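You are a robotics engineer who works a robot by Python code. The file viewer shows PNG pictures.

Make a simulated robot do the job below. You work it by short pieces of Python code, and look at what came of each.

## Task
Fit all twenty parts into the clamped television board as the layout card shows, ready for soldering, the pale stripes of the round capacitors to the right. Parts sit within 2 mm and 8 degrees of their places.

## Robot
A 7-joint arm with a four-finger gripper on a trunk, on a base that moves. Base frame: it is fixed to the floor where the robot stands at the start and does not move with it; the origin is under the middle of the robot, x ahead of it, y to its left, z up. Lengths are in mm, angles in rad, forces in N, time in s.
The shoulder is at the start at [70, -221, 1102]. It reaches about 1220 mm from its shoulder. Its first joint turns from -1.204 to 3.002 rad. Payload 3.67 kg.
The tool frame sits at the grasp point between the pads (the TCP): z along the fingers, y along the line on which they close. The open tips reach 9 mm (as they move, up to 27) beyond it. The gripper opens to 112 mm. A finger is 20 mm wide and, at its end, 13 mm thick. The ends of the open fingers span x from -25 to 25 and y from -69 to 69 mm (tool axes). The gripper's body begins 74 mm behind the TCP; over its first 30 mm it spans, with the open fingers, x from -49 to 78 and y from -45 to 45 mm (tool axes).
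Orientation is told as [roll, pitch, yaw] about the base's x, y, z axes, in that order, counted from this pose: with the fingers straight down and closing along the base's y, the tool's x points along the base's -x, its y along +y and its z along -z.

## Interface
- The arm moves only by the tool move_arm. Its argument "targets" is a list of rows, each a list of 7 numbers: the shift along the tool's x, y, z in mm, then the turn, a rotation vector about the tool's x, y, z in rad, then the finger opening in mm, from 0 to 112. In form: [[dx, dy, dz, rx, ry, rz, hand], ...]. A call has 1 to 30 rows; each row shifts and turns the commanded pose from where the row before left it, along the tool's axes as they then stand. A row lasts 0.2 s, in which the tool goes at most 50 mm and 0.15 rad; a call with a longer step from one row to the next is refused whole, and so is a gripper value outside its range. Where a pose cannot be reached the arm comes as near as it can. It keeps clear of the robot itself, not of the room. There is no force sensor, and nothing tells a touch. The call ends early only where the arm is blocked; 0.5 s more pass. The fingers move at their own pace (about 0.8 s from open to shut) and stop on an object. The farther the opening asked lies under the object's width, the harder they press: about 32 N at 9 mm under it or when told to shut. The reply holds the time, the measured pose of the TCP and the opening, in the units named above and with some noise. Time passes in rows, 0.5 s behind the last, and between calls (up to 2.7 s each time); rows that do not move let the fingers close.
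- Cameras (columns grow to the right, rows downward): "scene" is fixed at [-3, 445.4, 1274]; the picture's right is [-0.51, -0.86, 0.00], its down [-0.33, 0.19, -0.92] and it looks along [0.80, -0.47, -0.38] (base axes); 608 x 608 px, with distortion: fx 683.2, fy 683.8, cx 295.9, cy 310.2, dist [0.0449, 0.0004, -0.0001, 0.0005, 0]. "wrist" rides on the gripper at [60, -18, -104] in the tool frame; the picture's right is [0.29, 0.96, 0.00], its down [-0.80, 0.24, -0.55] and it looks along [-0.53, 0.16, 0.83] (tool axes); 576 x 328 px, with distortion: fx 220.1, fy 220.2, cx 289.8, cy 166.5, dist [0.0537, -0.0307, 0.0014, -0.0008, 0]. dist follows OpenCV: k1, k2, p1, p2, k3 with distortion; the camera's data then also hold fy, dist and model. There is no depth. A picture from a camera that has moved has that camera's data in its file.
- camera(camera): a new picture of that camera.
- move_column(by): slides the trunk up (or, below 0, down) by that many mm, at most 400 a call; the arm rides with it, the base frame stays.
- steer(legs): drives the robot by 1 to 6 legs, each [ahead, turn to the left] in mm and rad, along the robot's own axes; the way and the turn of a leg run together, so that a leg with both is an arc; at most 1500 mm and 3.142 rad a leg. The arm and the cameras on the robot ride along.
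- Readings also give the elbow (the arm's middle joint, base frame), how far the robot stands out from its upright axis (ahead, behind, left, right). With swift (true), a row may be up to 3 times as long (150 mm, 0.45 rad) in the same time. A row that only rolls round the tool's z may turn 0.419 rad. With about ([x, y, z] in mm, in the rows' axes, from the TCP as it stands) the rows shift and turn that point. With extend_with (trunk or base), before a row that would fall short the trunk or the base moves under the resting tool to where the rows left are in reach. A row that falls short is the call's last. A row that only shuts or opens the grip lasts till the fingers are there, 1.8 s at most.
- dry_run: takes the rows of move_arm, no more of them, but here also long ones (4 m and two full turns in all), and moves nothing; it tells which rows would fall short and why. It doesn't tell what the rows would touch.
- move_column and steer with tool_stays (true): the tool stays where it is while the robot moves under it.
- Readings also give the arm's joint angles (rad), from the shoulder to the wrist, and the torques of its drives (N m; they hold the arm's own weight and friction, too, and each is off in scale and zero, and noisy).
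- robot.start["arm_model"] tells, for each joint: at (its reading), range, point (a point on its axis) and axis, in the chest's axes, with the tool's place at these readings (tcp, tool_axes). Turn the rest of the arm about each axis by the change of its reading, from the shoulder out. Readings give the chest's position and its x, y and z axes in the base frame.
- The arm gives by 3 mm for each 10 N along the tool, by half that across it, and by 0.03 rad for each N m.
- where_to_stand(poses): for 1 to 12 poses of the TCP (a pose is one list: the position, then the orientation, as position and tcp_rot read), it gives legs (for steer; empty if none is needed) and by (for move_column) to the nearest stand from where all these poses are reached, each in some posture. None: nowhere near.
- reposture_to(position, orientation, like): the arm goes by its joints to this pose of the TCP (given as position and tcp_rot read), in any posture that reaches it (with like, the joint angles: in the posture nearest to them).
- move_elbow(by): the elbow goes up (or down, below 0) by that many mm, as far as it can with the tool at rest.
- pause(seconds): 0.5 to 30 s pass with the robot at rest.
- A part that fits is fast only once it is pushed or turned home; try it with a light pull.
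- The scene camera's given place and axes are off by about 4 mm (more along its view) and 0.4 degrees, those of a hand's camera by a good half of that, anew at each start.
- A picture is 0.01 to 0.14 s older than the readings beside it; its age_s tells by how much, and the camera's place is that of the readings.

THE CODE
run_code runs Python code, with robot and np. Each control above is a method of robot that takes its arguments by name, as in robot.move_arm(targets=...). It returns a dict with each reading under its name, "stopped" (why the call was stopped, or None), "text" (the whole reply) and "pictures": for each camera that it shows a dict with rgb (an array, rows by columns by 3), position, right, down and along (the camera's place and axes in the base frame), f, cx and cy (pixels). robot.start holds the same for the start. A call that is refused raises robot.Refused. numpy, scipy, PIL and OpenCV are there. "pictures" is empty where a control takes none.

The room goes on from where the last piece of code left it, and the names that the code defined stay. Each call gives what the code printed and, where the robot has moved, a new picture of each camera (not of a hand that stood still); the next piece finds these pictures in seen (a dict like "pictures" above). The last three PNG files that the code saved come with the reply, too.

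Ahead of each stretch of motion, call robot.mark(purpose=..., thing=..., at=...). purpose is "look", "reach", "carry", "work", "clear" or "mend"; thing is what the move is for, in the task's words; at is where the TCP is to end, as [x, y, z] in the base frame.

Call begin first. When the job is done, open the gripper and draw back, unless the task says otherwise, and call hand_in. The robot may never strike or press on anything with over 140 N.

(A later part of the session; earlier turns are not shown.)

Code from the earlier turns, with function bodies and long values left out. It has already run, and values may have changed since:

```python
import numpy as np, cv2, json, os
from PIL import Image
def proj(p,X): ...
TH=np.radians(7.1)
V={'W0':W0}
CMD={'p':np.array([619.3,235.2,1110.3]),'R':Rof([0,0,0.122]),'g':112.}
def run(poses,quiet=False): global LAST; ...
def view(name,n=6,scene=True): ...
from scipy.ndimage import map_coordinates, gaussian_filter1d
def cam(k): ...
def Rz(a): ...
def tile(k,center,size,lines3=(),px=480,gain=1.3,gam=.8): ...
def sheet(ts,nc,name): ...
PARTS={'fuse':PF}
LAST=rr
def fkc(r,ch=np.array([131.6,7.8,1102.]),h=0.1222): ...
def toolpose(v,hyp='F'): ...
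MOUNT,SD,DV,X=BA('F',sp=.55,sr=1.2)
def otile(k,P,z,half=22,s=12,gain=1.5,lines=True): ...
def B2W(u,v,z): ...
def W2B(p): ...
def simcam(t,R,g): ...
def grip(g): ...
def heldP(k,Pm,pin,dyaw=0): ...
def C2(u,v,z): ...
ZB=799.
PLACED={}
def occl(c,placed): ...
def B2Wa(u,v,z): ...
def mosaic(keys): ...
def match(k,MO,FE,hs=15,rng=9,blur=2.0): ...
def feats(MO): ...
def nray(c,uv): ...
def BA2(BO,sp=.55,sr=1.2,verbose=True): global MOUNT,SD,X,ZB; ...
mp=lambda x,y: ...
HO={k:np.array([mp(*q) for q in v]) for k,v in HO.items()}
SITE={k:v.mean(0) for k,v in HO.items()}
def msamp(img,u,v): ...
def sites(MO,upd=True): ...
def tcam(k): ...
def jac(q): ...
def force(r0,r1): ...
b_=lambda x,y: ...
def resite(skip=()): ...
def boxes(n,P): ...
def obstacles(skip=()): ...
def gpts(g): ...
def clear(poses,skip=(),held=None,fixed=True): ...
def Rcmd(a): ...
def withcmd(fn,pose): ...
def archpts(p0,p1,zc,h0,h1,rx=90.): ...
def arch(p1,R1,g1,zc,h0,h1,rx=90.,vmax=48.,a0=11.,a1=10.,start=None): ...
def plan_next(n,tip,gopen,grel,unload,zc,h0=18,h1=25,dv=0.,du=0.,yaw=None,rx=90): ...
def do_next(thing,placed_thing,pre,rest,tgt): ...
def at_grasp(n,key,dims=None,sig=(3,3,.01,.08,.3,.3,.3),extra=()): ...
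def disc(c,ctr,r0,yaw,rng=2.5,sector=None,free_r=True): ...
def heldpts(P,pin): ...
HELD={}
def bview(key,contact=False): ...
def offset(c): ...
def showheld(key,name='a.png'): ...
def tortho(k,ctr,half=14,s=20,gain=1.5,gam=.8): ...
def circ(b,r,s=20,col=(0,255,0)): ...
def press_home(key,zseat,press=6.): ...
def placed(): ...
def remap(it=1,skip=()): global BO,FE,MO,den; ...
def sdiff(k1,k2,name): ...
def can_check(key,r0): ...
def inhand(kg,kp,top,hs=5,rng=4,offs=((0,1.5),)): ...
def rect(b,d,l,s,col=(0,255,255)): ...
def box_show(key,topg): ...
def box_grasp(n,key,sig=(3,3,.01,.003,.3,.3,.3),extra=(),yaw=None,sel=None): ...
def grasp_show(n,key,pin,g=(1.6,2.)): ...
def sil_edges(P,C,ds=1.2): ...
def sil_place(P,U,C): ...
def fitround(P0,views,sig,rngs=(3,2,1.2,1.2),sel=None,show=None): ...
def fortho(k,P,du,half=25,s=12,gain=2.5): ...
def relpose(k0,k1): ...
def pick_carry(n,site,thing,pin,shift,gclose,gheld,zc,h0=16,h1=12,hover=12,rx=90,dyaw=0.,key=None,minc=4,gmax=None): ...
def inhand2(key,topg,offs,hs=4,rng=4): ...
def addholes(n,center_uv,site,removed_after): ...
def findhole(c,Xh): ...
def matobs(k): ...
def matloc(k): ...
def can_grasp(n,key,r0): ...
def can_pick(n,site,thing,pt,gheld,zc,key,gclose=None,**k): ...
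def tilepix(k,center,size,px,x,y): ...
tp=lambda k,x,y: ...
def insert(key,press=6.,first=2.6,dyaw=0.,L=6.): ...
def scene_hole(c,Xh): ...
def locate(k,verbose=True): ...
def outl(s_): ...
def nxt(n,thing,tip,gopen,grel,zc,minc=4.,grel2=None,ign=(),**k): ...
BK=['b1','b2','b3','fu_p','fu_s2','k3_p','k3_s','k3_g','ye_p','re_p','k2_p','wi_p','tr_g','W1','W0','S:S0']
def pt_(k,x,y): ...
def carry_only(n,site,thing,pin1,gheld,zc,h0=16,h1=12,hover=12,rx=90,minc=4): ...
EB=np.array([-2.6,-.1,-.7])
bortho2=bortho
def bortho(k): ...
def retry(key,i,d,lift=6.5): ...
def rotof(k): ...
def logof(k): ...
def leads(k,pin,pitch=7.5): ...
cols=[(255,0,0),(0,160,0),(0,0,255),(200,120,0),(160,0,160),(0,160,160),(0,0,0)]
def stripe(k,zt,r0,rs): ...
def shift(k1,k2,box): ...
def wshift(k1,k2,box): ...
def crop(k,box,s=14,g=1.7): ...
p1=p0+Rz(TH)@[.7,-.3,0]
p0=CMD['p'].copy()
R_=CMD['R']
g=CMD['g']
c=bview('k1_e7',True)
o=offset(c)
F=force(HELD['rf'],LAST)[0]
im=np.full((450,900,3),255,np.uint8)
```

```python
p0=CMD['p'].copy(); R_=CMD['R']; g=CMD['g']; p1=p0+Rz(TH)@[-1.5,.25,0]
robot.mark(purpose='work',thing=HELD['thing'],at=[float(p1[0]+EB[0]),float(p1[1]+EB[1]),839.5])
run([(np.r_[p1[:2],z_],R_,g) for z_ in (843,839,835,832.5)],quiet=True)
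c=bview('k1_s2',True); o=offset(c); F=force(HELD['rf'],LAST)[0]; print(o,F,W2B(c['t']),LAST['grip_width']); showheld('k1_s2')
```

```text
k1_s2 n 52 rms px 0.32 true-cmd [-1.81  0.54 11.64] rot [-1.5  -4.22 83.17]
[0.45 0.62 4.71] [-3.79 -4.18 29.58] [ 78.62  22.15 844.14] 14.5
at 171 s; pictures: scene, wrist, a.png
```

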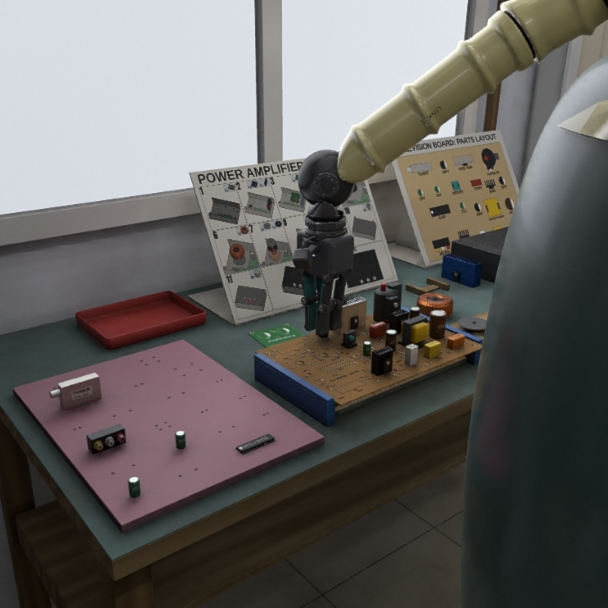

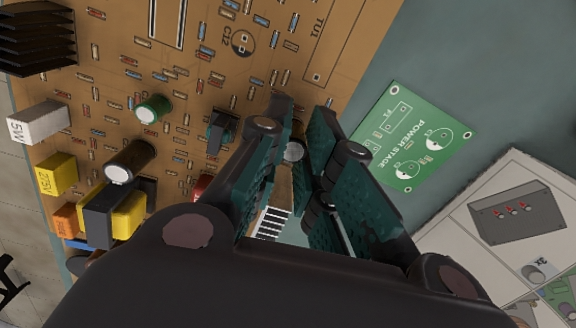

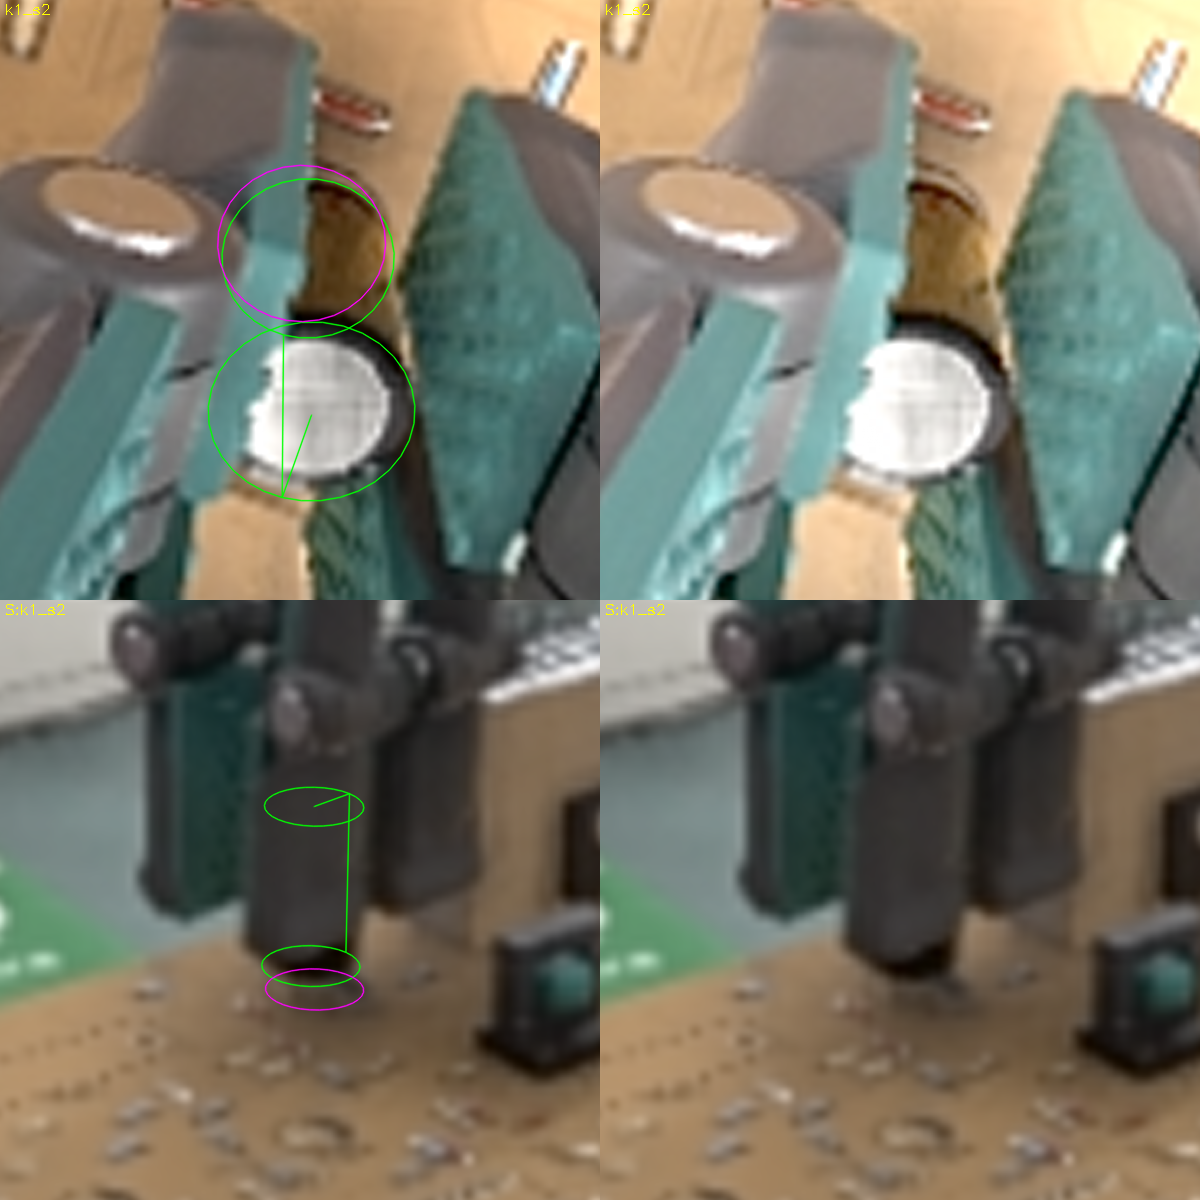

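```python
p0=CMD['p'].copy(); R_=CMD['R']; g=CMD['g']; p1=p0+Rz(TH)@[0,-.4,0]
robot.mark(purpose='mend',thing=HELD['thing'],at=(np.r_[p1[:2],862]+EB).tolist())
run([(np.r_[p0[:2],843],R_,g),(np.r_[p0[:2],853],R_,g),(np.r_[p1[:2],862],R_,g)],quiet=True)
c=bview('k1_p2'); o=offset(c); print(o,W2B(c['t']))
view('k1_p3',n=24); DV['k1_p3']=DV['k1_p2']
b=c['t']+c['Rt']@HELD['pin']
sheet([bortho2('k1_p3',SITE['C22'],half=12,s=25,gain=1.4,marks=HO['C22']),tile('S:k1_p3',b+[0,0,-6],44,leads('k1_p2',HELD['pin']),px=600,gain=1.8),tortho('k1_p3',HELD['pin'],half=12,s=25,gain=1.7),tile('k1_p3',b,60,px=600,gain=1.6)],2,'a.png')
```

```text
k1_p2 n 54 rms px 0.33 true-cmd [-1.72  0.04  0.38] rot [-0.45 -0.44 84.69]
[ 0.32 -0.23 22.95] [ 78.65  21.25 862.38]
at 172 s; pictures: scene, wrist, a.png
```

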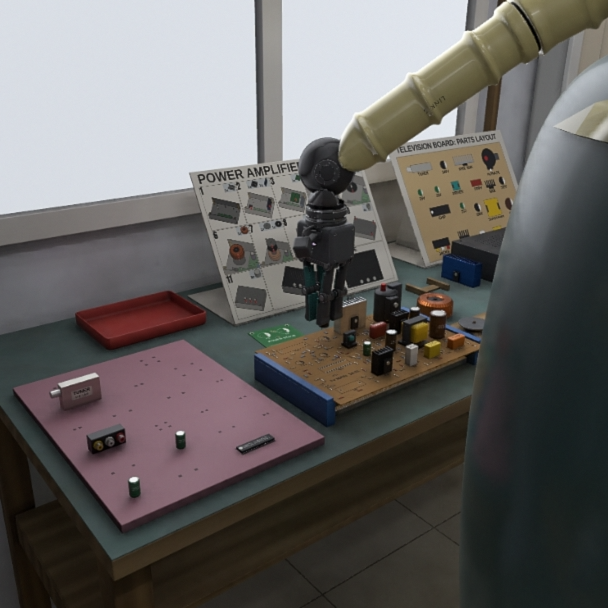

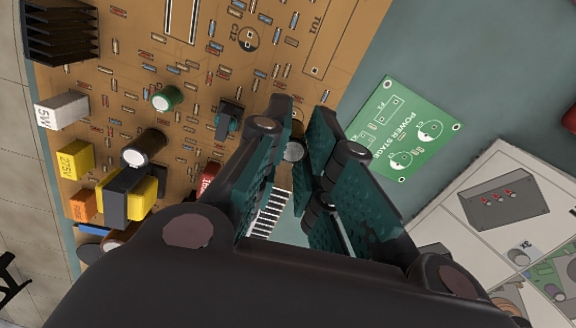

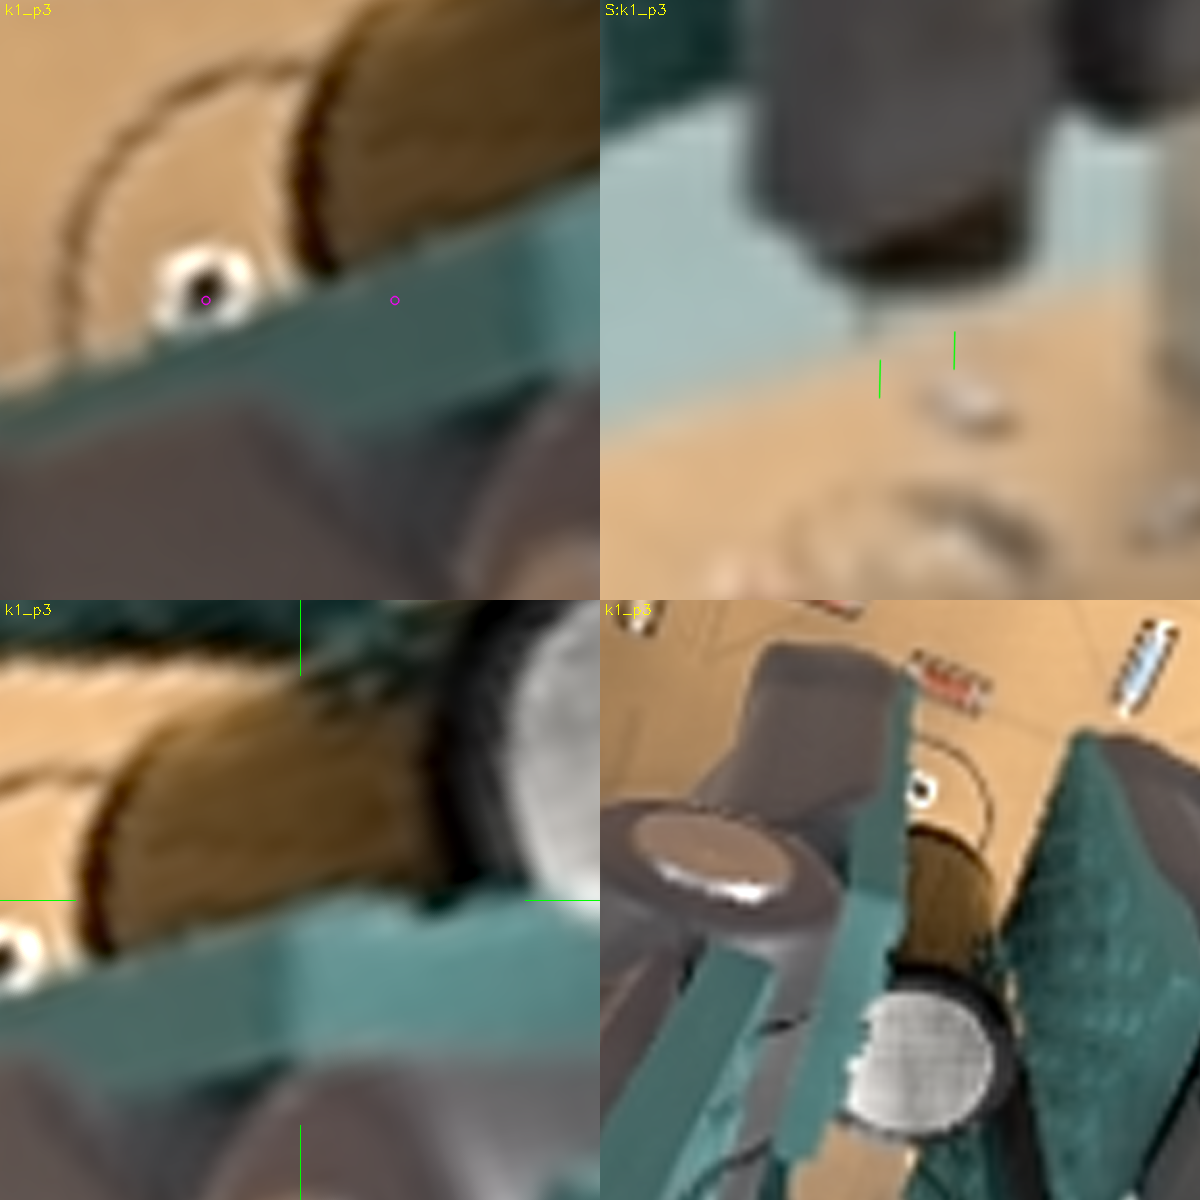

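```python
p0=CMD['p'].copy(); R_=CMD['R']; g=CMD['g']; p1=p0+Rz(TH)@[.15,.05,0]
robot.mark(purpose='mend',thing=HELD['thing'],at=(np.r_[p1[:2],847.6]+EB).tolist())
run([(np.r_[p1[:2],z_],R_,g) for z_ in (857,851,847.8)],quiet=True)
c=bview('k1_p4'); o=offset(c); print(o,W2B(c['t'])); HELD['rf']=LAST
sheet([bortho2('k1_p4',SITE['C22'],half=12,s=25,gain=1.7,z=ZB+o[2],circs=[(SITE['C22'],8.7)]),bortho2('k1_p4',SITE['C22'],half=12,s=25,gain=1.7,circs=[(SITE['C22'],9.55)])],2,'a.png')
```

```text
k1_p4 n 50 rms px 0.35 true-cmd [-2.1  -0.71  0.68] rot [ 0.23 -0.39 83.08]
[ 0.   -0.85  9.04] [ 78.34  20.59 848.48]
at 173 s; pictures: scene, wrist, a.png
```

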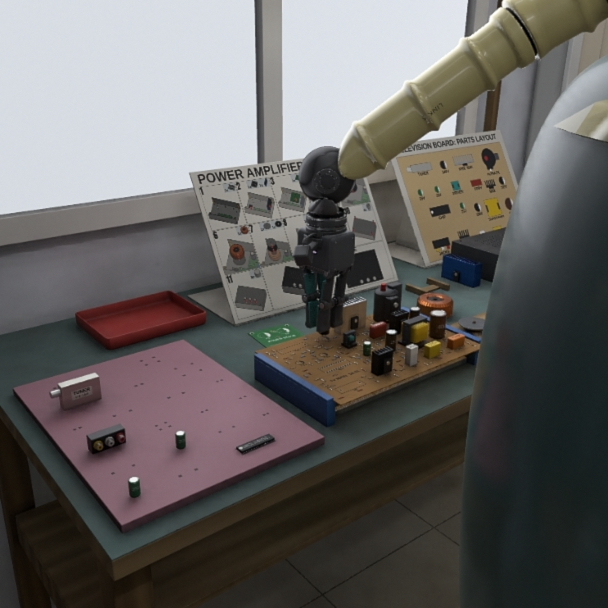

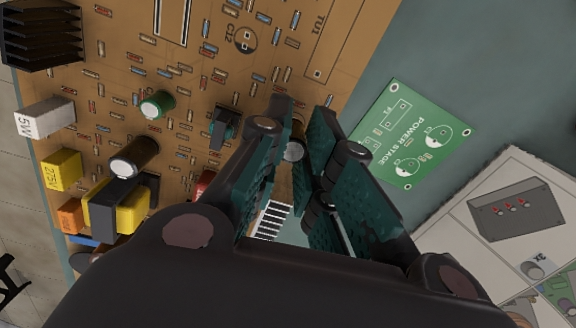

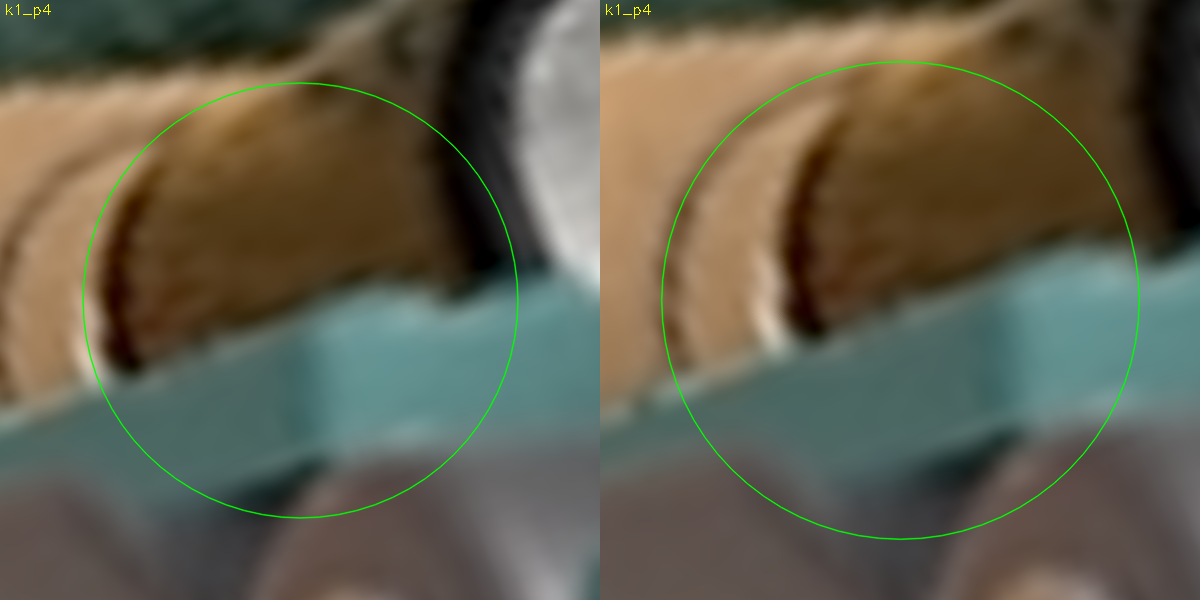

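```python
for k in ['k1_p','k1_e6','k1_e7','k1_s2','k1_p2','k1_p4']:
    r1=logof(k); print(k,'cmd',V[k]['cmd']['p'],'read-cmd',V[k]['tcp']-V[k]['cmd']['p'],'DV',DV[k].round(2),'F',force(logof('k1_p'),r1)[0].round(1),r1['chest position'])
for k in ['k1_e3','k1_e4','k1_e6','k1_s2','k1_p4']: print(k,'fingers vs e3',shift('k1_e3',k,(303,275,338,326)), 'pred',(proj(cam('S:k1_e3'),cam(k)['t'])-proj(cam('S:k1_e3'),cam('k1_e3')['t'])).round(2))
def outline_left(k,site,r0=9.5,angs=range(35,100,5)):
    c=cam(k); g=c['rgb'].mean(2); out=[]
    for a_ in angs:
        d=np.array([np.cos(np.radians(a_)),np.sin(np.radians(a_))]); ts=np.arange(r0-1.2,r0+1.2,.04); Xw=np.array([B2W(*(SITE[site]+t*d),ZB) for t in ts]); u=proj(c,Xw); pr=gaussian_filter1d(map_coordinates(g,[u[:,1],u[:,0]],order=3),4); out.append(ts[pr.argmin()])
    return np.round(out,2)
for k,st in [('wi_p','C22'),('dr_p','C22'),('g3_p','C22'),('k1_p','C22'),('k1_e0','C22'),('k1_e1','C22'),('k1_e3','C22'),('k1_e6','C22'),('k1_p2','C22'),('k1_p4','C22'),('k3_p','C23'),('k3_e','C23'),('k2_p','C21'),('k2_e0','C21')]: print(k,outline_left(k,st))
```

```text
k1_p cmd [ 867.2  -127.11  852.13] read-cmd [-1.1  -0.39 -0.63] DV [-0.08 -0.44  0.01  2.03  0.44 -0.19] F [0. 0. 0.] [129.8, 6.8, 1101.3]
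k1_e6 cmd [ 868.61 -125.91  841.5 ] read-cmd [-1.61 -1.09  3.1 ] DV [-0.4   0.35 -0.25  1.73  0.66 -0.13] F [-5.7 -1.5  9.7] [130.2, 7.4, 1102.0]
k1_e7 cmd [ 868.61 -125.91  845.4 ] read-cmd [-1.51 -1.09 -0.7 ] DV [-0.12 -0.03  0.51  1.27  0.3   0.07] F [-3.3  1.5 -2.4] [130.6, 7.9, 1101.2]
k1_s2 cmd [ 867.09 -125.84  832.5 ] read-cmd [-0.49 -1.06 11.8 ] DV [-0.13  0.96  0.2   2.14  0.33  0.83] F [-3.8 -4.2 29.6] [128.1, 7.6, 1101.6]
k1_p2 cmd [ 867.14 -126.24  862.  ] read-cmd [-2.14 -0.66  1.2 ] DV [ 0.58  0.17  0.33  0.68 -0.23 -0.62] F [-1.2 -0.7  1.8] [131.0, 7.3, 1102.3]
k1_p4 cmd [ 867.29 -126.17  847.8 ] read-cmd [-2.39 -1.73  0.4 ] DV [ 0.16 -0.2   0.52  0.68 -0.16 -0.44] F [ 0.4  0.1 -0.3] [131.1, 7.4, 1102.5]
k1_e3 fingers vs e3 [0. 0.] pred [0. 0.]
k1_e4 fingers vs e3 [-0.37  0.03] pred [-0.29  0.1 ]
k1_e6 fingers vs e3 [-0.65 -0.16] pred [-0.46 -0.09]
k1_s2 fingers vs e3 [-0.46  0.12] pred [-0.4   0.21]
k1_p4 fingers vs e3 [ 0.4  -2.72] pred [ 0.5 -2.4]
wi_p [ 9.26  9.14  9.14  9.26  9.14  9.18  9.18  9.14  9.26  9.22  9.18  9.14 10.66]
dr_p [9.26 9.34 9.46 9.38 9.38 9.3  9.22 9.18 9.22 9.26 9.18 9.14 9.22]
g3_p [8.98 8.98 9.1  9.18 9.22 9.18 9.18 9.14 9.22 9.34 9.22 9.1  9.18]
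k1_p [9.3  9.18 9.42 9.38 9.34 9.26 9.22 9.18 9.34 9.42 9.22 9.1  9.38]
k1_e0 [9.18 9.3  9.34 9.3  9.3  9.34 9.3  9.26 9.3  9.42 9.22 9.1  9.3 ]
k1_e1 [9.18 9.3  9.38 9.34 9.38 9.38 9.38 9.3  9.34 9.42 9.34 9.14 9.3 ]
k1_e3 [8.3  8.3  8.3  8.3  9.3  9.42 9.46 9.34 9.38 9.46 9.34 9.22 9.38]
k1_e6 [8.82 8.3  8.3  8.3  8.3  8.3  8.3  9.38 9.46 9.38 9.42 9.26 9.18]
k1_p2 [9.5  9.18 9.3  9.38 9.26 9.34 9.38 9.34 9.34 9.22 9.3  9.18 9.26]
k1_p4 [9.22 9.34 9.42 9.3  9.42 9.42 9.42 9.3  9.3  9.38 9.26 9.22 9.3 ]
k3_p [9.34 9.22 9.3  9.22 9.22 9.22 9.22 9.22 9.34 9.3  9.1  9.18 9.22]
k3_e [8.3  9.38 9.5  9.38 9.34 9.3  9.3  9.38 9.5  9.3  9.22 9.34 9.22]
k2_p [9.18 9.22 9.26 9.18 9.26 9.26 9.34 9.42 9.34 9.26 9.34 9.3  9.54]
k2_e0 [8.3  9.18 9.26 9.18 9.26 9.26 9.3  9.5  9.34 9.38 9.38 9.5  9.46]
at 173 s; pictures: none, as the robot has not moved
```

```python
p0=CMD['p'].copy(); R_=CMD['R']; g=CMD['g']; p1=p0+Rz(TH)@[.55,.7,0]
robot.mark(purpose='mend',thing=HELD['thing'],at=(np.r_[p1[:2],846.]+EB).tolist())
run([(np.r_[p1[:2],z_],R_,g) for z_ in (847.,845.8)],quiet=True)
c=bview('k1_p5'); o=offset(c); print(o,W2B(c['t']),force(HELD['rf'],LAST)[0])
```

```text
k1_p5 n 52 rms px 0.37 true-cmd [-2.66 -0.43  1.34] rot [ 0.91 -0.74 83.38]
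[0.05 0.22 7.7 ] [ 78.37  21.65 847.14] [-0.62  0.9   0.09]
at 173 s; pictures: scene, wrist
```

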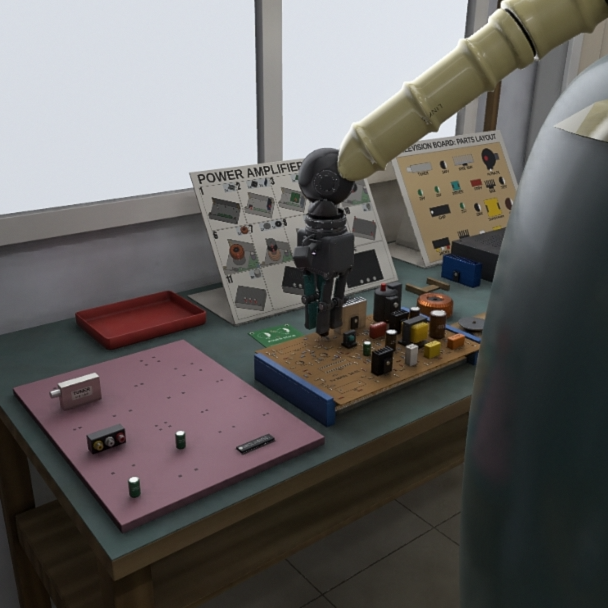

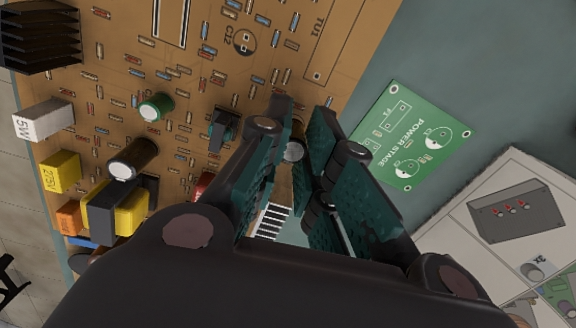

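```python
p0=CMD['p'].copy(); R_=CMD['R']; g=CMD['g']; p1=p0+Rz(TH)@[0,-.35,0]
robot.mark(purpose='carry',thing=HELD['thing'],at=(np.r_[p1[:2],840.]+EB).tolist())
run([(np.r_[p1[:2],z_],R_,g) for z_ in (844.3,842.,840.)],quiet=True)
c=bview('k1_e8',True); o=offset(c); print(o,W2B(c['t']),force(HELD['rf'],LAST)[0])
```

```text
k1_e8 n 52 rms px 0.36 true-cmd [-2.11 -0.5   2.47] rot [-0.98  1.64 81.94]
[ 0.48 -0.34  3.04] [ 78.9   21.16 842.47] [-2.89 -1.38  5.63]
at 174 s; pictures: scene, wrist
```

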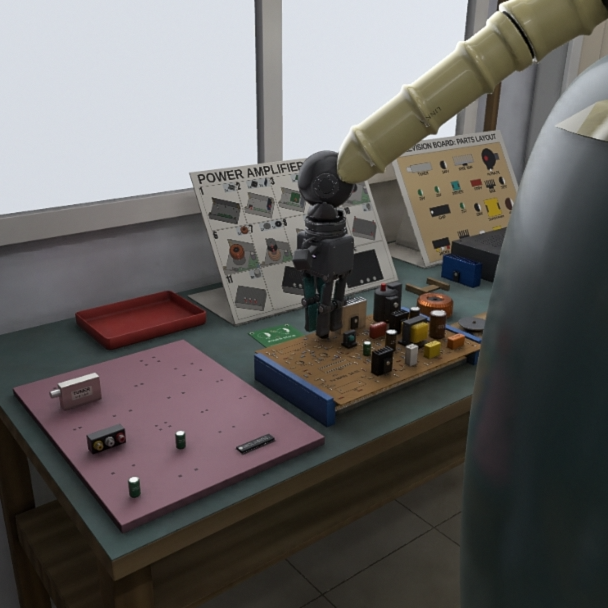

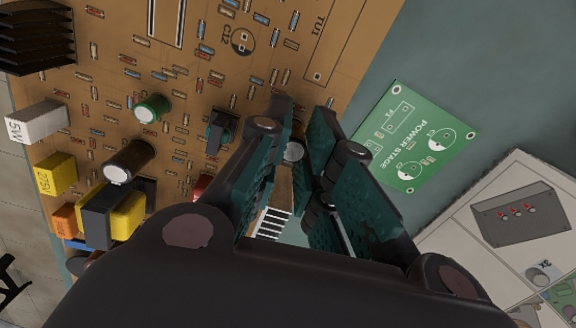

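```python
print(press_home('k1',838.8)); showheld('k1_s')
print(W2B(cam('k1_s')['t']))
sheet([bortho2(k,SITE[st],half=12,s=22,gain=1.9,circs=[(SITE[st],8.7)]) for k,st in [('k1_s','C22'),('k3_s','C23'),('k2_s','C21')]],3,'b.png')
```

```text
k1_s n 48 rms px 0.37 true-cmd [-2.14 -0.51  5.71] rot [-2.7   1.48 81.23]
pressed: offset [ 0.45 -0.41 -0.92] force [-4.29 -4.1  16.9 ] grip 14.5
True
[ 78.87  21.15 838.51]
at 175 s; pictures: scene, wrist, a.png, b.png
```

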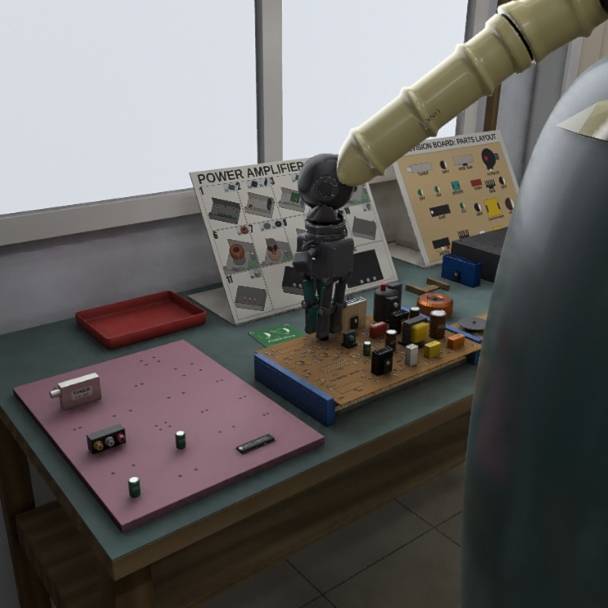

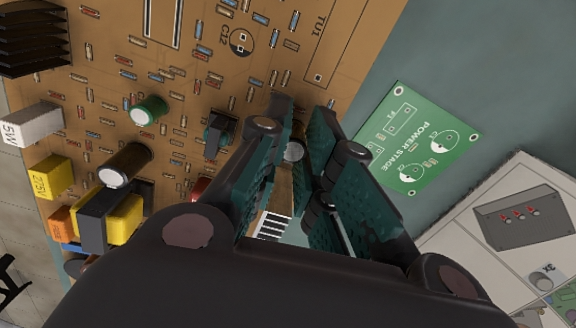

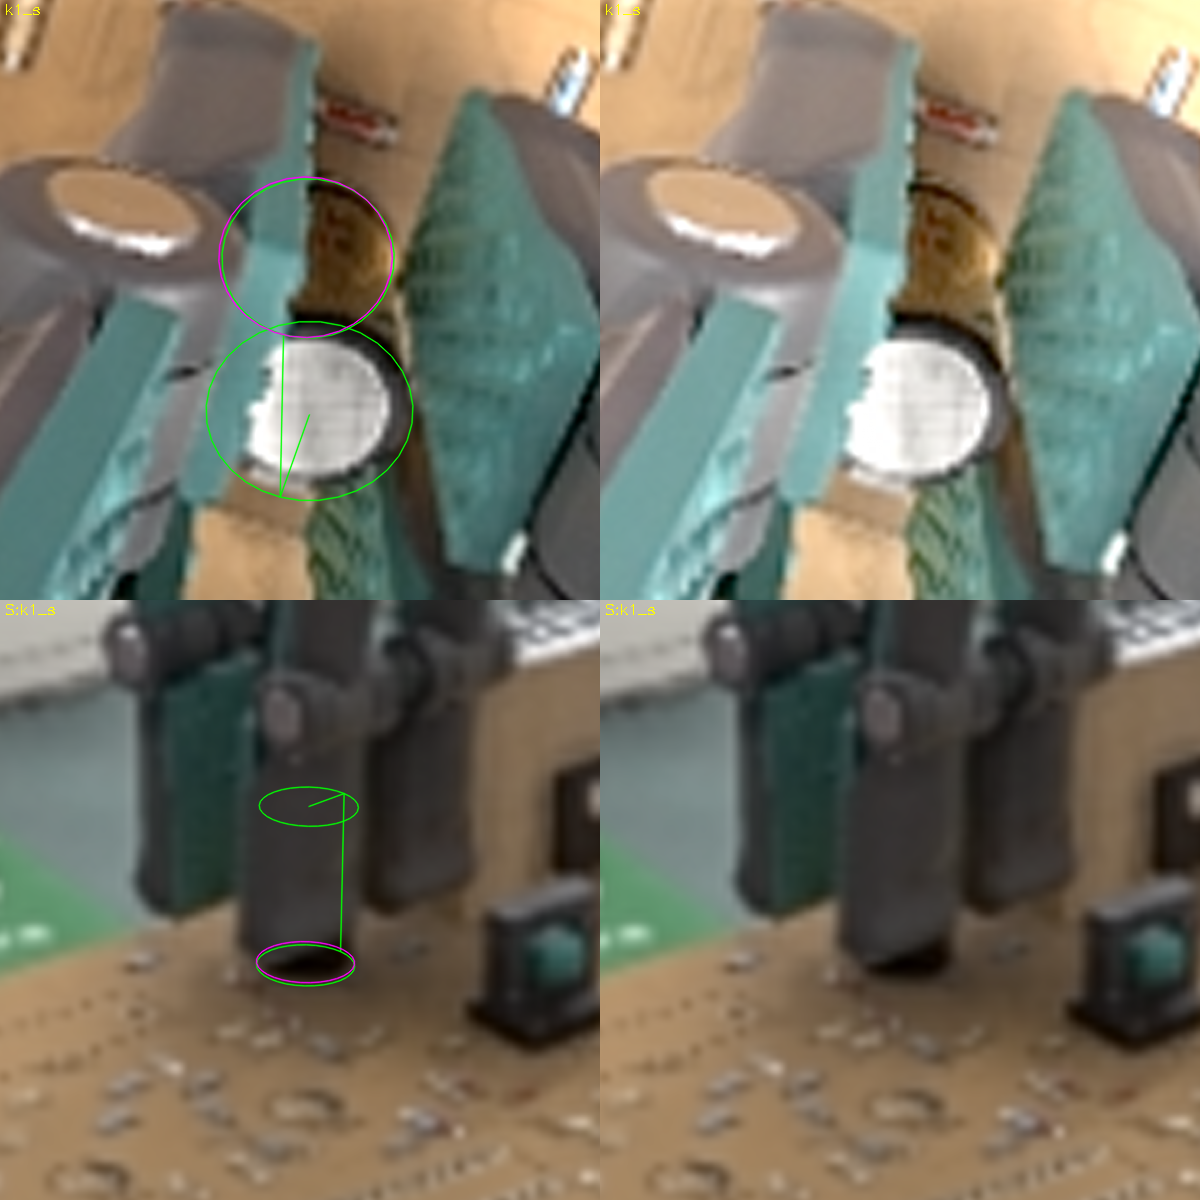

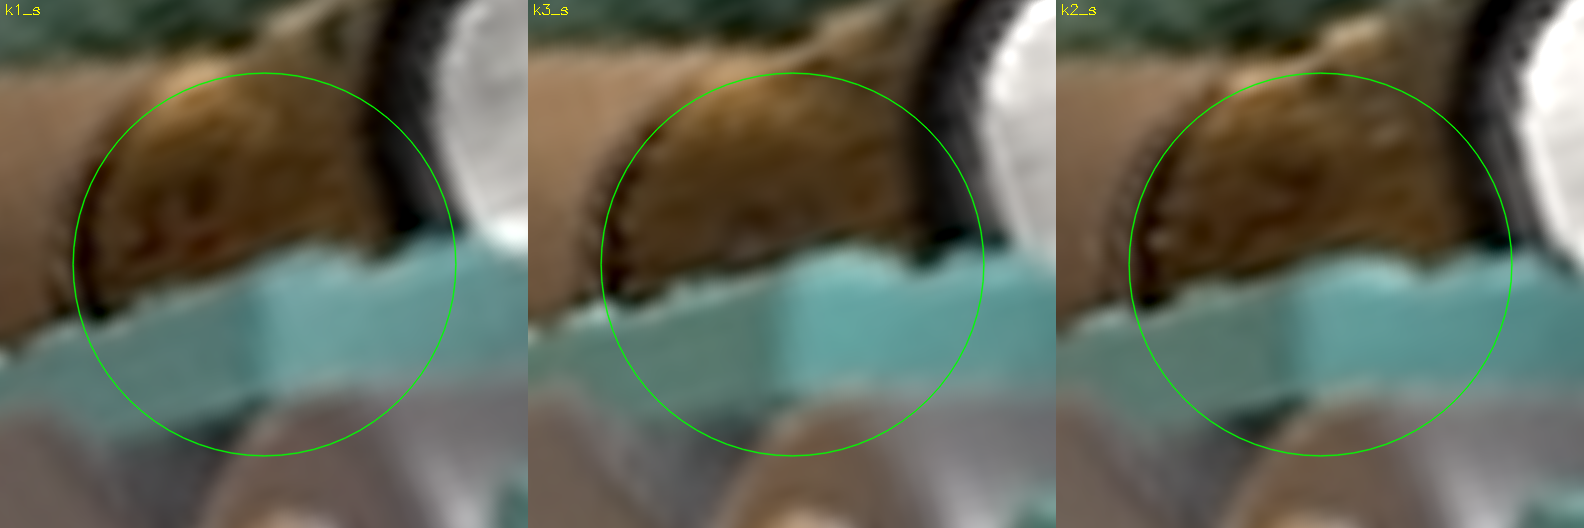

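```python
HELD['unload']=5.3
placed(); addholes('blk1',W2B(HELD['P'][:3])[:2],'C22','k1_p')
print({n:(W2B(P[:3]).round(1),P[4:]) for n,P in PARTS.items()})
ok=nxt('green2','small green capacitor',6,25,25,888,h0=32,h1=18,dv=.9)
if ok: pt=can_grasp('green2','g2_g',4.9)
```

```text
{'chip': (array([-77. , 263.7, 769.6]), array([17.33, 50.95,  3.87])), 'tuner': (array([167.2, 403.3, 769.6]), array([15.34, 55.5 , 37.8 ])), 'jacks': (array([ 39.1, 418.7, 769.6]), array([15.09, 45.87, 21.7 ])), 'green1': (array([-76.5, 433.9, 769.6]), array([13. , 13. , 20.8])), 'green2': (array([-21.9, 344. , 769.6]), array([13. , 13. , 20.8]))}
14 rows; clearances {'C22': 1.6, 'green2': 5.1, 'mat': 5.7, 'wide': 9.6, 'driver': 13.0, 'board': 14.1}
released, opening 25.0
t 178.9 rows 14 pos [727.1, 180.6, 802.6] err [-0.88 -1.07 -0.57] rot err mrad [ 2.76  4.1  -3.13] grip 25.0 stopped None
matloc ['h_brown1', 'h_yellow0', 'h_yellow1', 'h_brown0', 'h_red1'] [-0.57  0.28 -0.8   0.36 -0.47  0.37]
lid r 4.88 stripe -0.4 err 0.06 vs map [ 0.17 -0.33] top in tool [-0.7  -0.19 11.03] true-cmd [-1.89  0.38 -1.74]
at 179 s; pictures: scene, wrist, a.png
```

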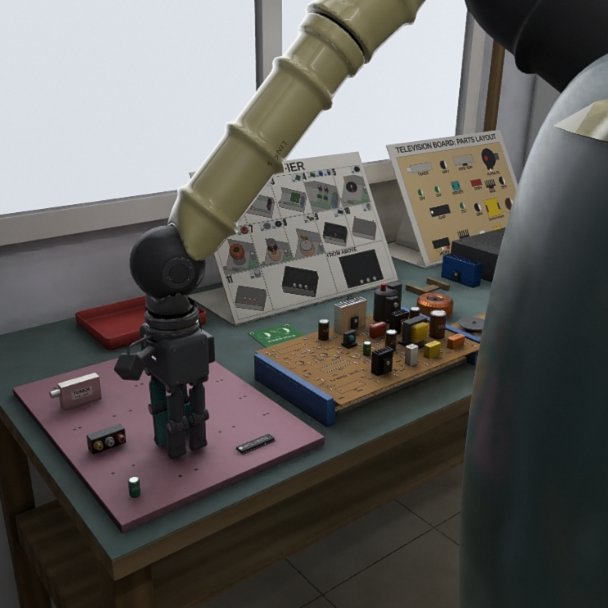

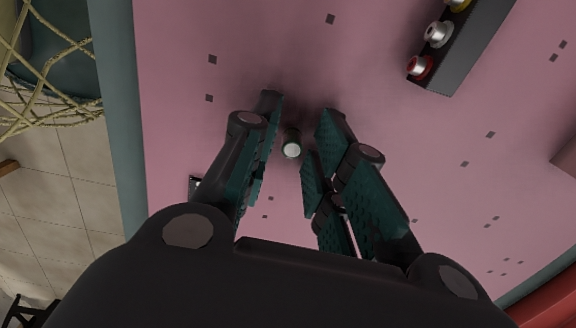

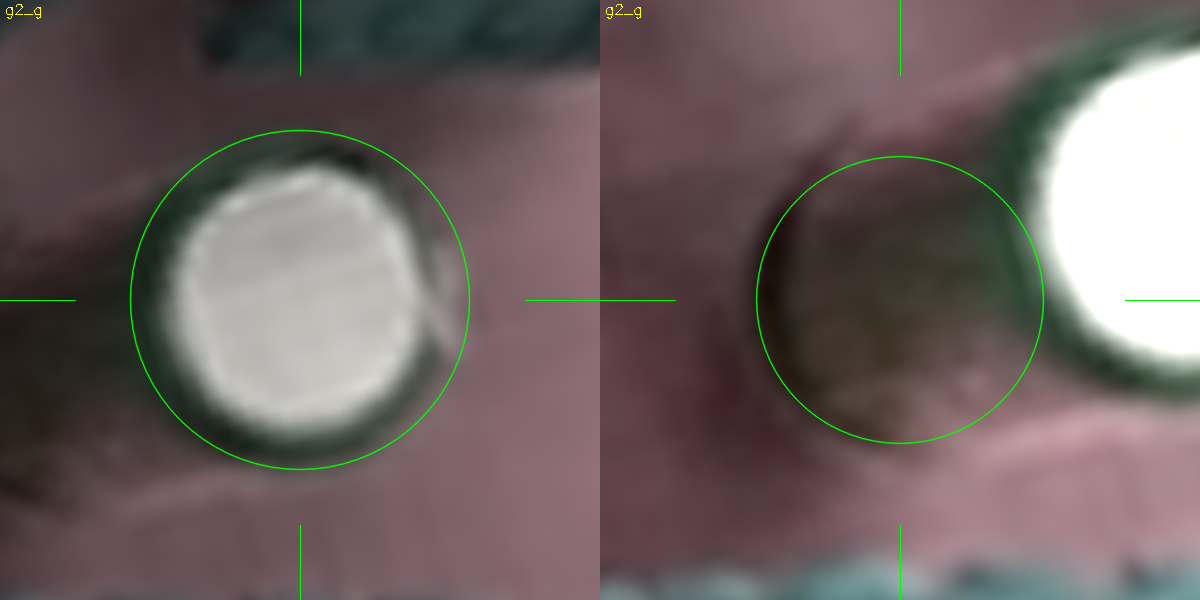

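```python
VC=np.array([-.8,.25])
ok=can_pick('green2','C12','small green capacitor',pt,8,866,'g2',gclose=0,h0=26,h1=14)
if ok:
    c=bview('g2_p'); print(offset(c),W2B(c['t'])-[*SITE['C12'],0])
    ts=[];im=np.full((450,900,3),255,np.uint8)
    for d in range(-40,41,10): cv2.line(im,(450+d*10,0),(450+d*10,450),(200,200,200) if d else (90,90,90),1)
    for i,(k,zt) in enumerate([('g3_g',11.8),('g3_p',11.8),('g3_s',11.8),('g2_g',11.0),('g2_c',11.0),('g2_p',11.0)]):
        ct,a_,pr=stripe(k,zt,4.9,(5.6,5.8,6.0)); cv2.polylines(im,[np.c_[450+a_*10,445-pr*3].astype(np.int32)],False,cols[i],1,cv2.LINE_AA); cv2.putText(im,k+' %.2f %.2f'%tuple(ct[:2]),(5,18+18*i),0,.5,cols[i],1)
        ts.append(tortho(k,np.array([-.7,.25,zt]),half=9,s=25,gain=1.5))
    Image.fromarray(im).save('b.png'); sheet(ts,3,'a.png')
```

```text
12 rows; clearances {'mat': 1.9, 'board': 3.6}
closed 6.6
moved [ 0.11 -0.25  1.24  0.34 -0.05  0.02] n 38
pin after closing [-0.45 -0.27 33.06]
t 182.5 rows 12 pos [816.6, -95.9, 842.0] err [-1.63 -2.12 -1.26] rot err mrad [ 2.76  4.1  -3.13] grip 6.6 stopped None
g2_p n 64 rms px 0.36 true-cmd [-2.67 -0.43 -1.15] rot [ 3.01  2.8  -3.5 ]
[-0.14 -0.06 11.55] [  0.22   0.27 842.11]
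at 182 s; pictures: scene, wrist, b.png, a.png
```

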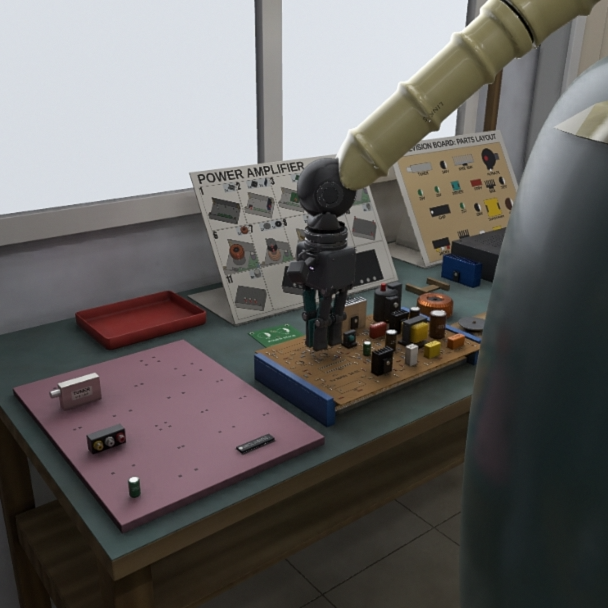

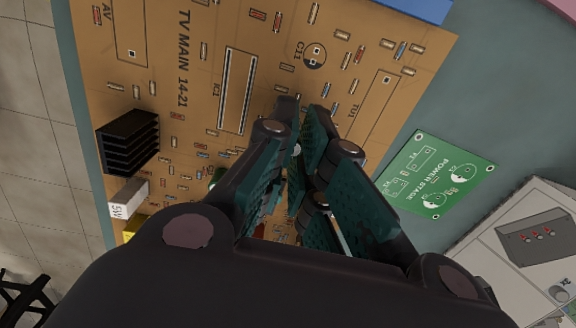

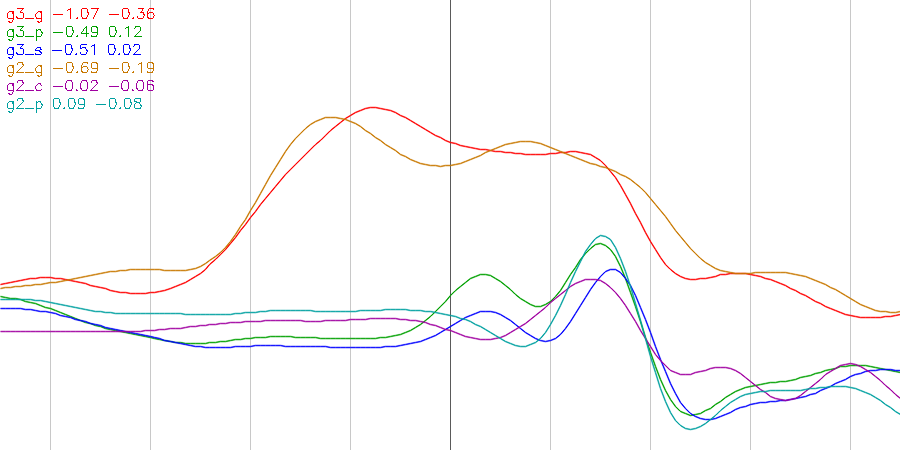

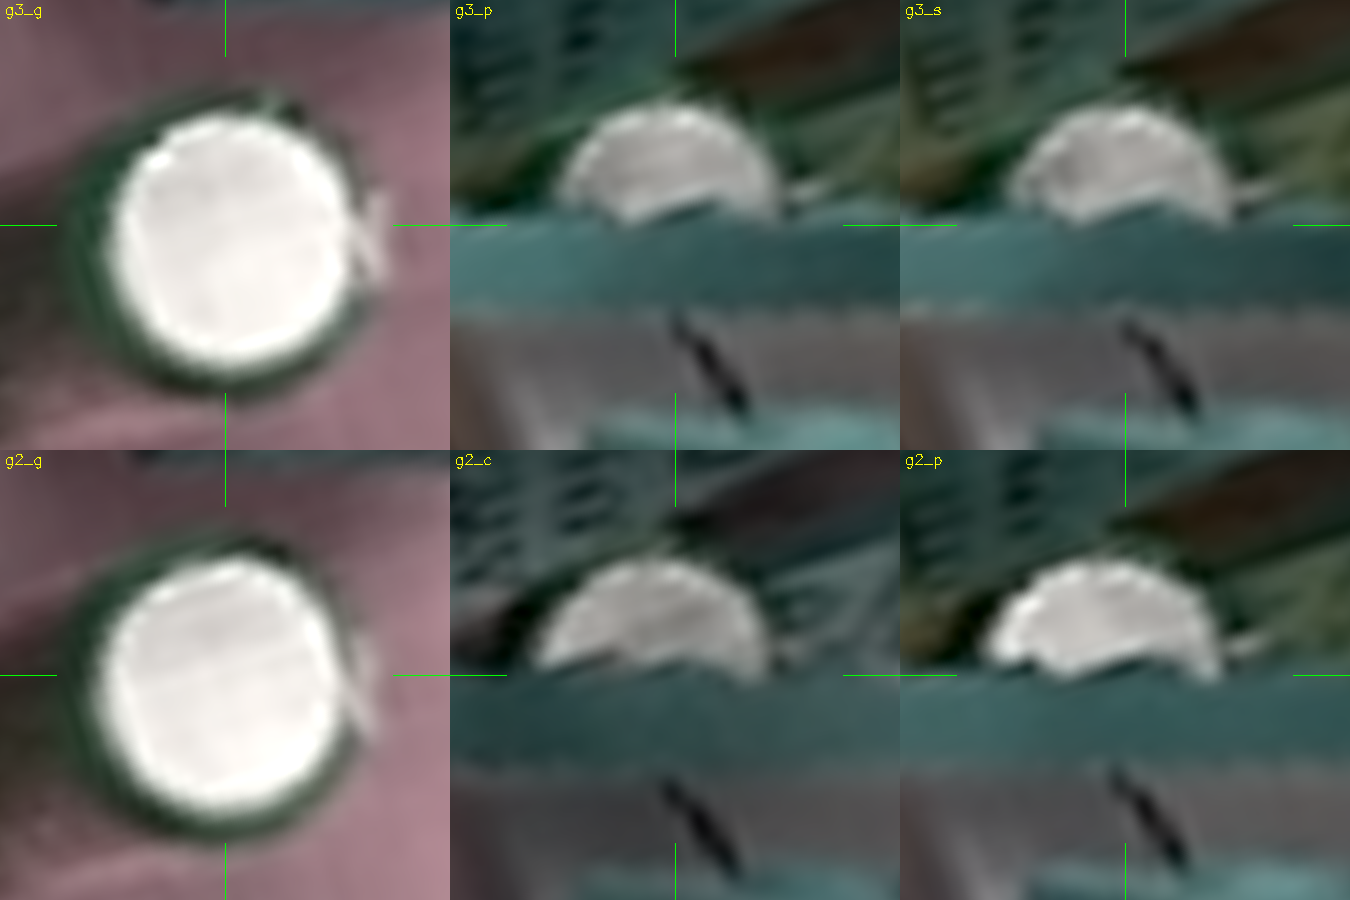

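```python
HELD['pin']=np.array([-.68,0.,32.9]); ETYP=np.array([-2.1,-.2])
ok=insert('g2'); print(ok); k='g2_s' if 'g2_s' in V else 'g2_e0'; print(W2B(cam(k)['t'])-[*SITE['C12'],0]); showheld(k)
```

```text
g2_e0 n 62 rms px 0.30 true-cmd [-2.18  0.22  1.4 ] rot [ 3.18  1.34 -1.6 ]
entered: offset [0.03 0.61 5.  ] force [-0.52  0.78  3.56]
g2_s n 60 rms px 0.28 true-cmd [-2.19  0.24  5.91] rot [ 1.57  0.31 -0.8 ]
pressed: offset [ 0.04  0.57 -0.09] force [-2.33 -1.35 13.89] grip 6.6
True
[  0.05   1.2  830.31]
at 184 s; pictures: scene, wrist, a.png
```

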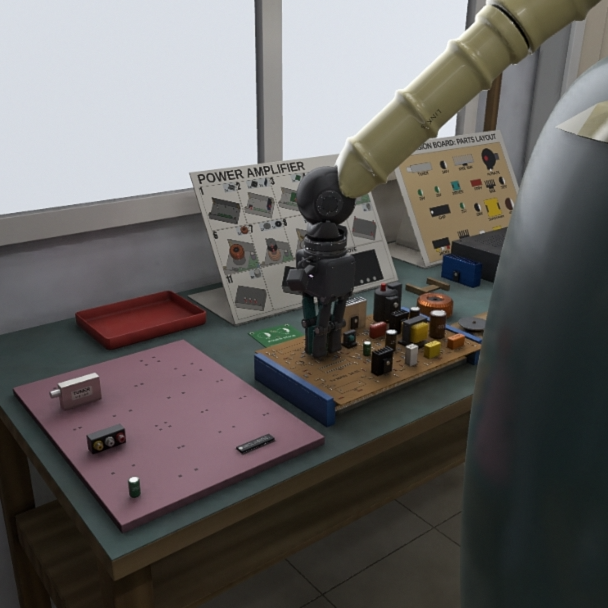

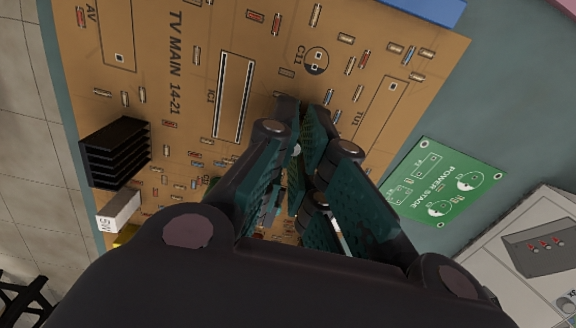

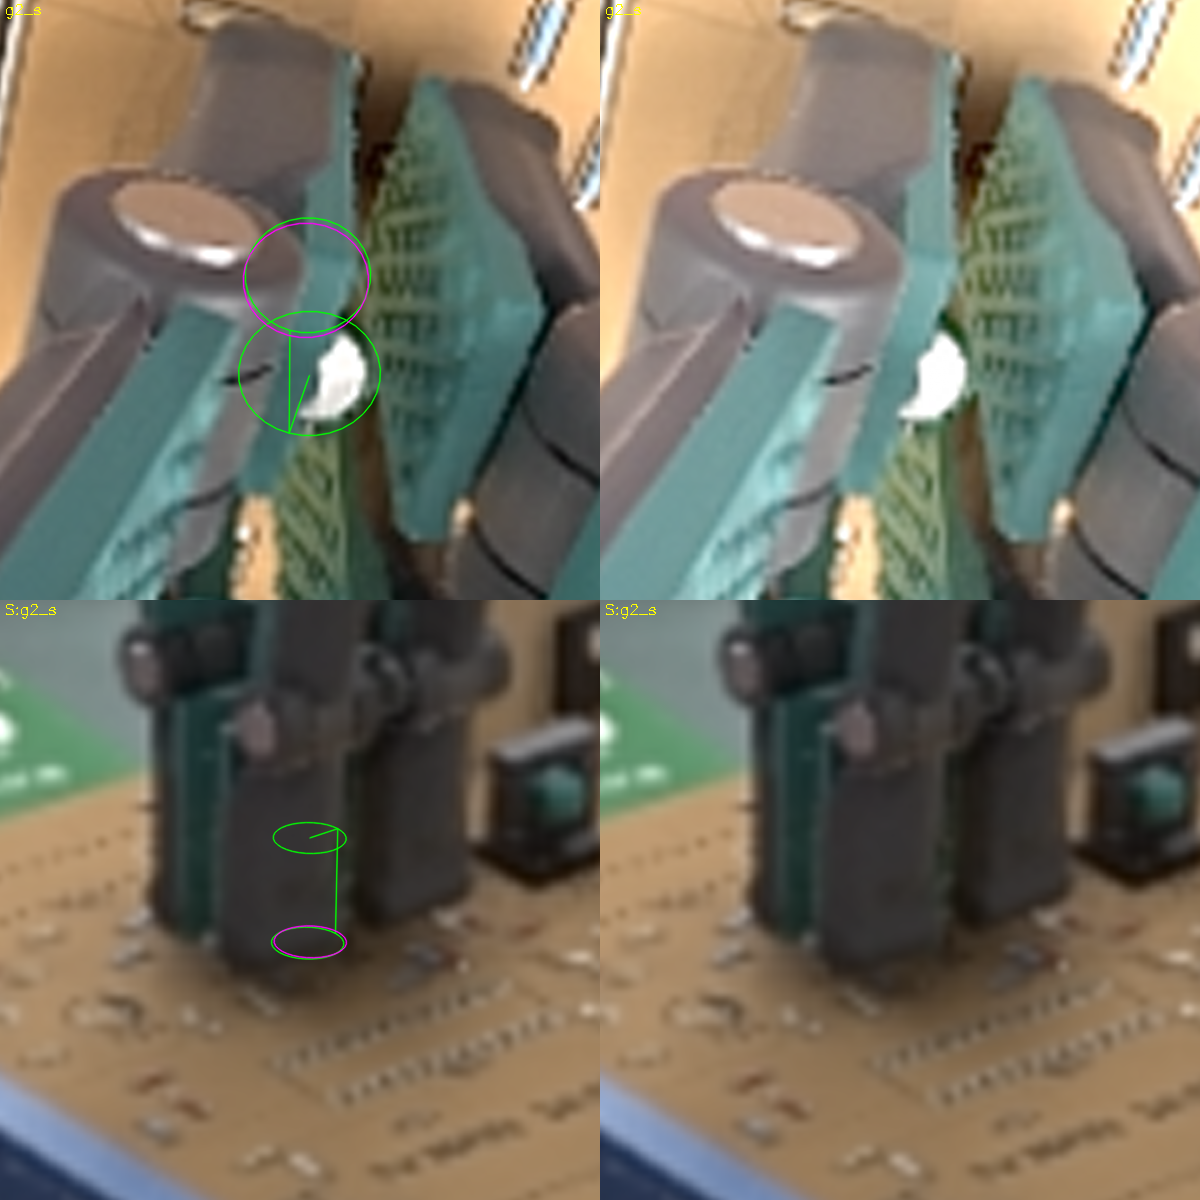

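```python
import time
placed(); addholes('green2',W2B(HELD['P'][:3])[:2],'C12','g2_p')
old={k:np.array(v).copy() for k,v in SITE.items()}
BK=BK+['s1_p','g3_p','k1_p2','g2_p','g2_s']
t0=time.time(); remap(1,skip=tuple(PLACED)); print(time.time()-t0)
for k in ['chip','jacks','tuner','C11','C12']: print(k,old[k],SITE[k],HO.get(k))
```

```text
n 1795 rms 0.47 mount [ 0.86 -1.82  1.08  1.44 -4.32  0.73] +- [0.19 0.16 0.57 0.65 0.67 0.64] tips [ 8.98 26.2 ] scene [ 0.21 -5.88  0.85 -5.13 -1.35 -2.7 ] ZB 797.53 +- 0.59
tuner [-0.15 -0.02] [-0.04 -0.09] | C11 [-0.05 -0.  ] [ 0.07 -0.03] | jacks [0.   0.05] [ 0.1  -0.04] | chip [0.   0.12]  | 
32.51750206947327
chip [-9.09 68.99] [-9.09 69.11] None
jacks [-70.98  94.33] [-70.98  94.38] [[-70.98 112.38]
 [-70.98  76.38]]
tuner [81.14 81.96] [81.   81.94] [[ 81.   106.05]
 [ 81.    57.83]]
C11 [ 33.04 106.03] [ 32.99 106.03] [[ 32.99 109.03]
 [ 32.99 103.03]]
C12 [32.91 58.87] [32.91 58.87] [[32.91 61.87]
 [32.91 55.87]]
at 184 s; pictures: none, as the robot has not moved
```

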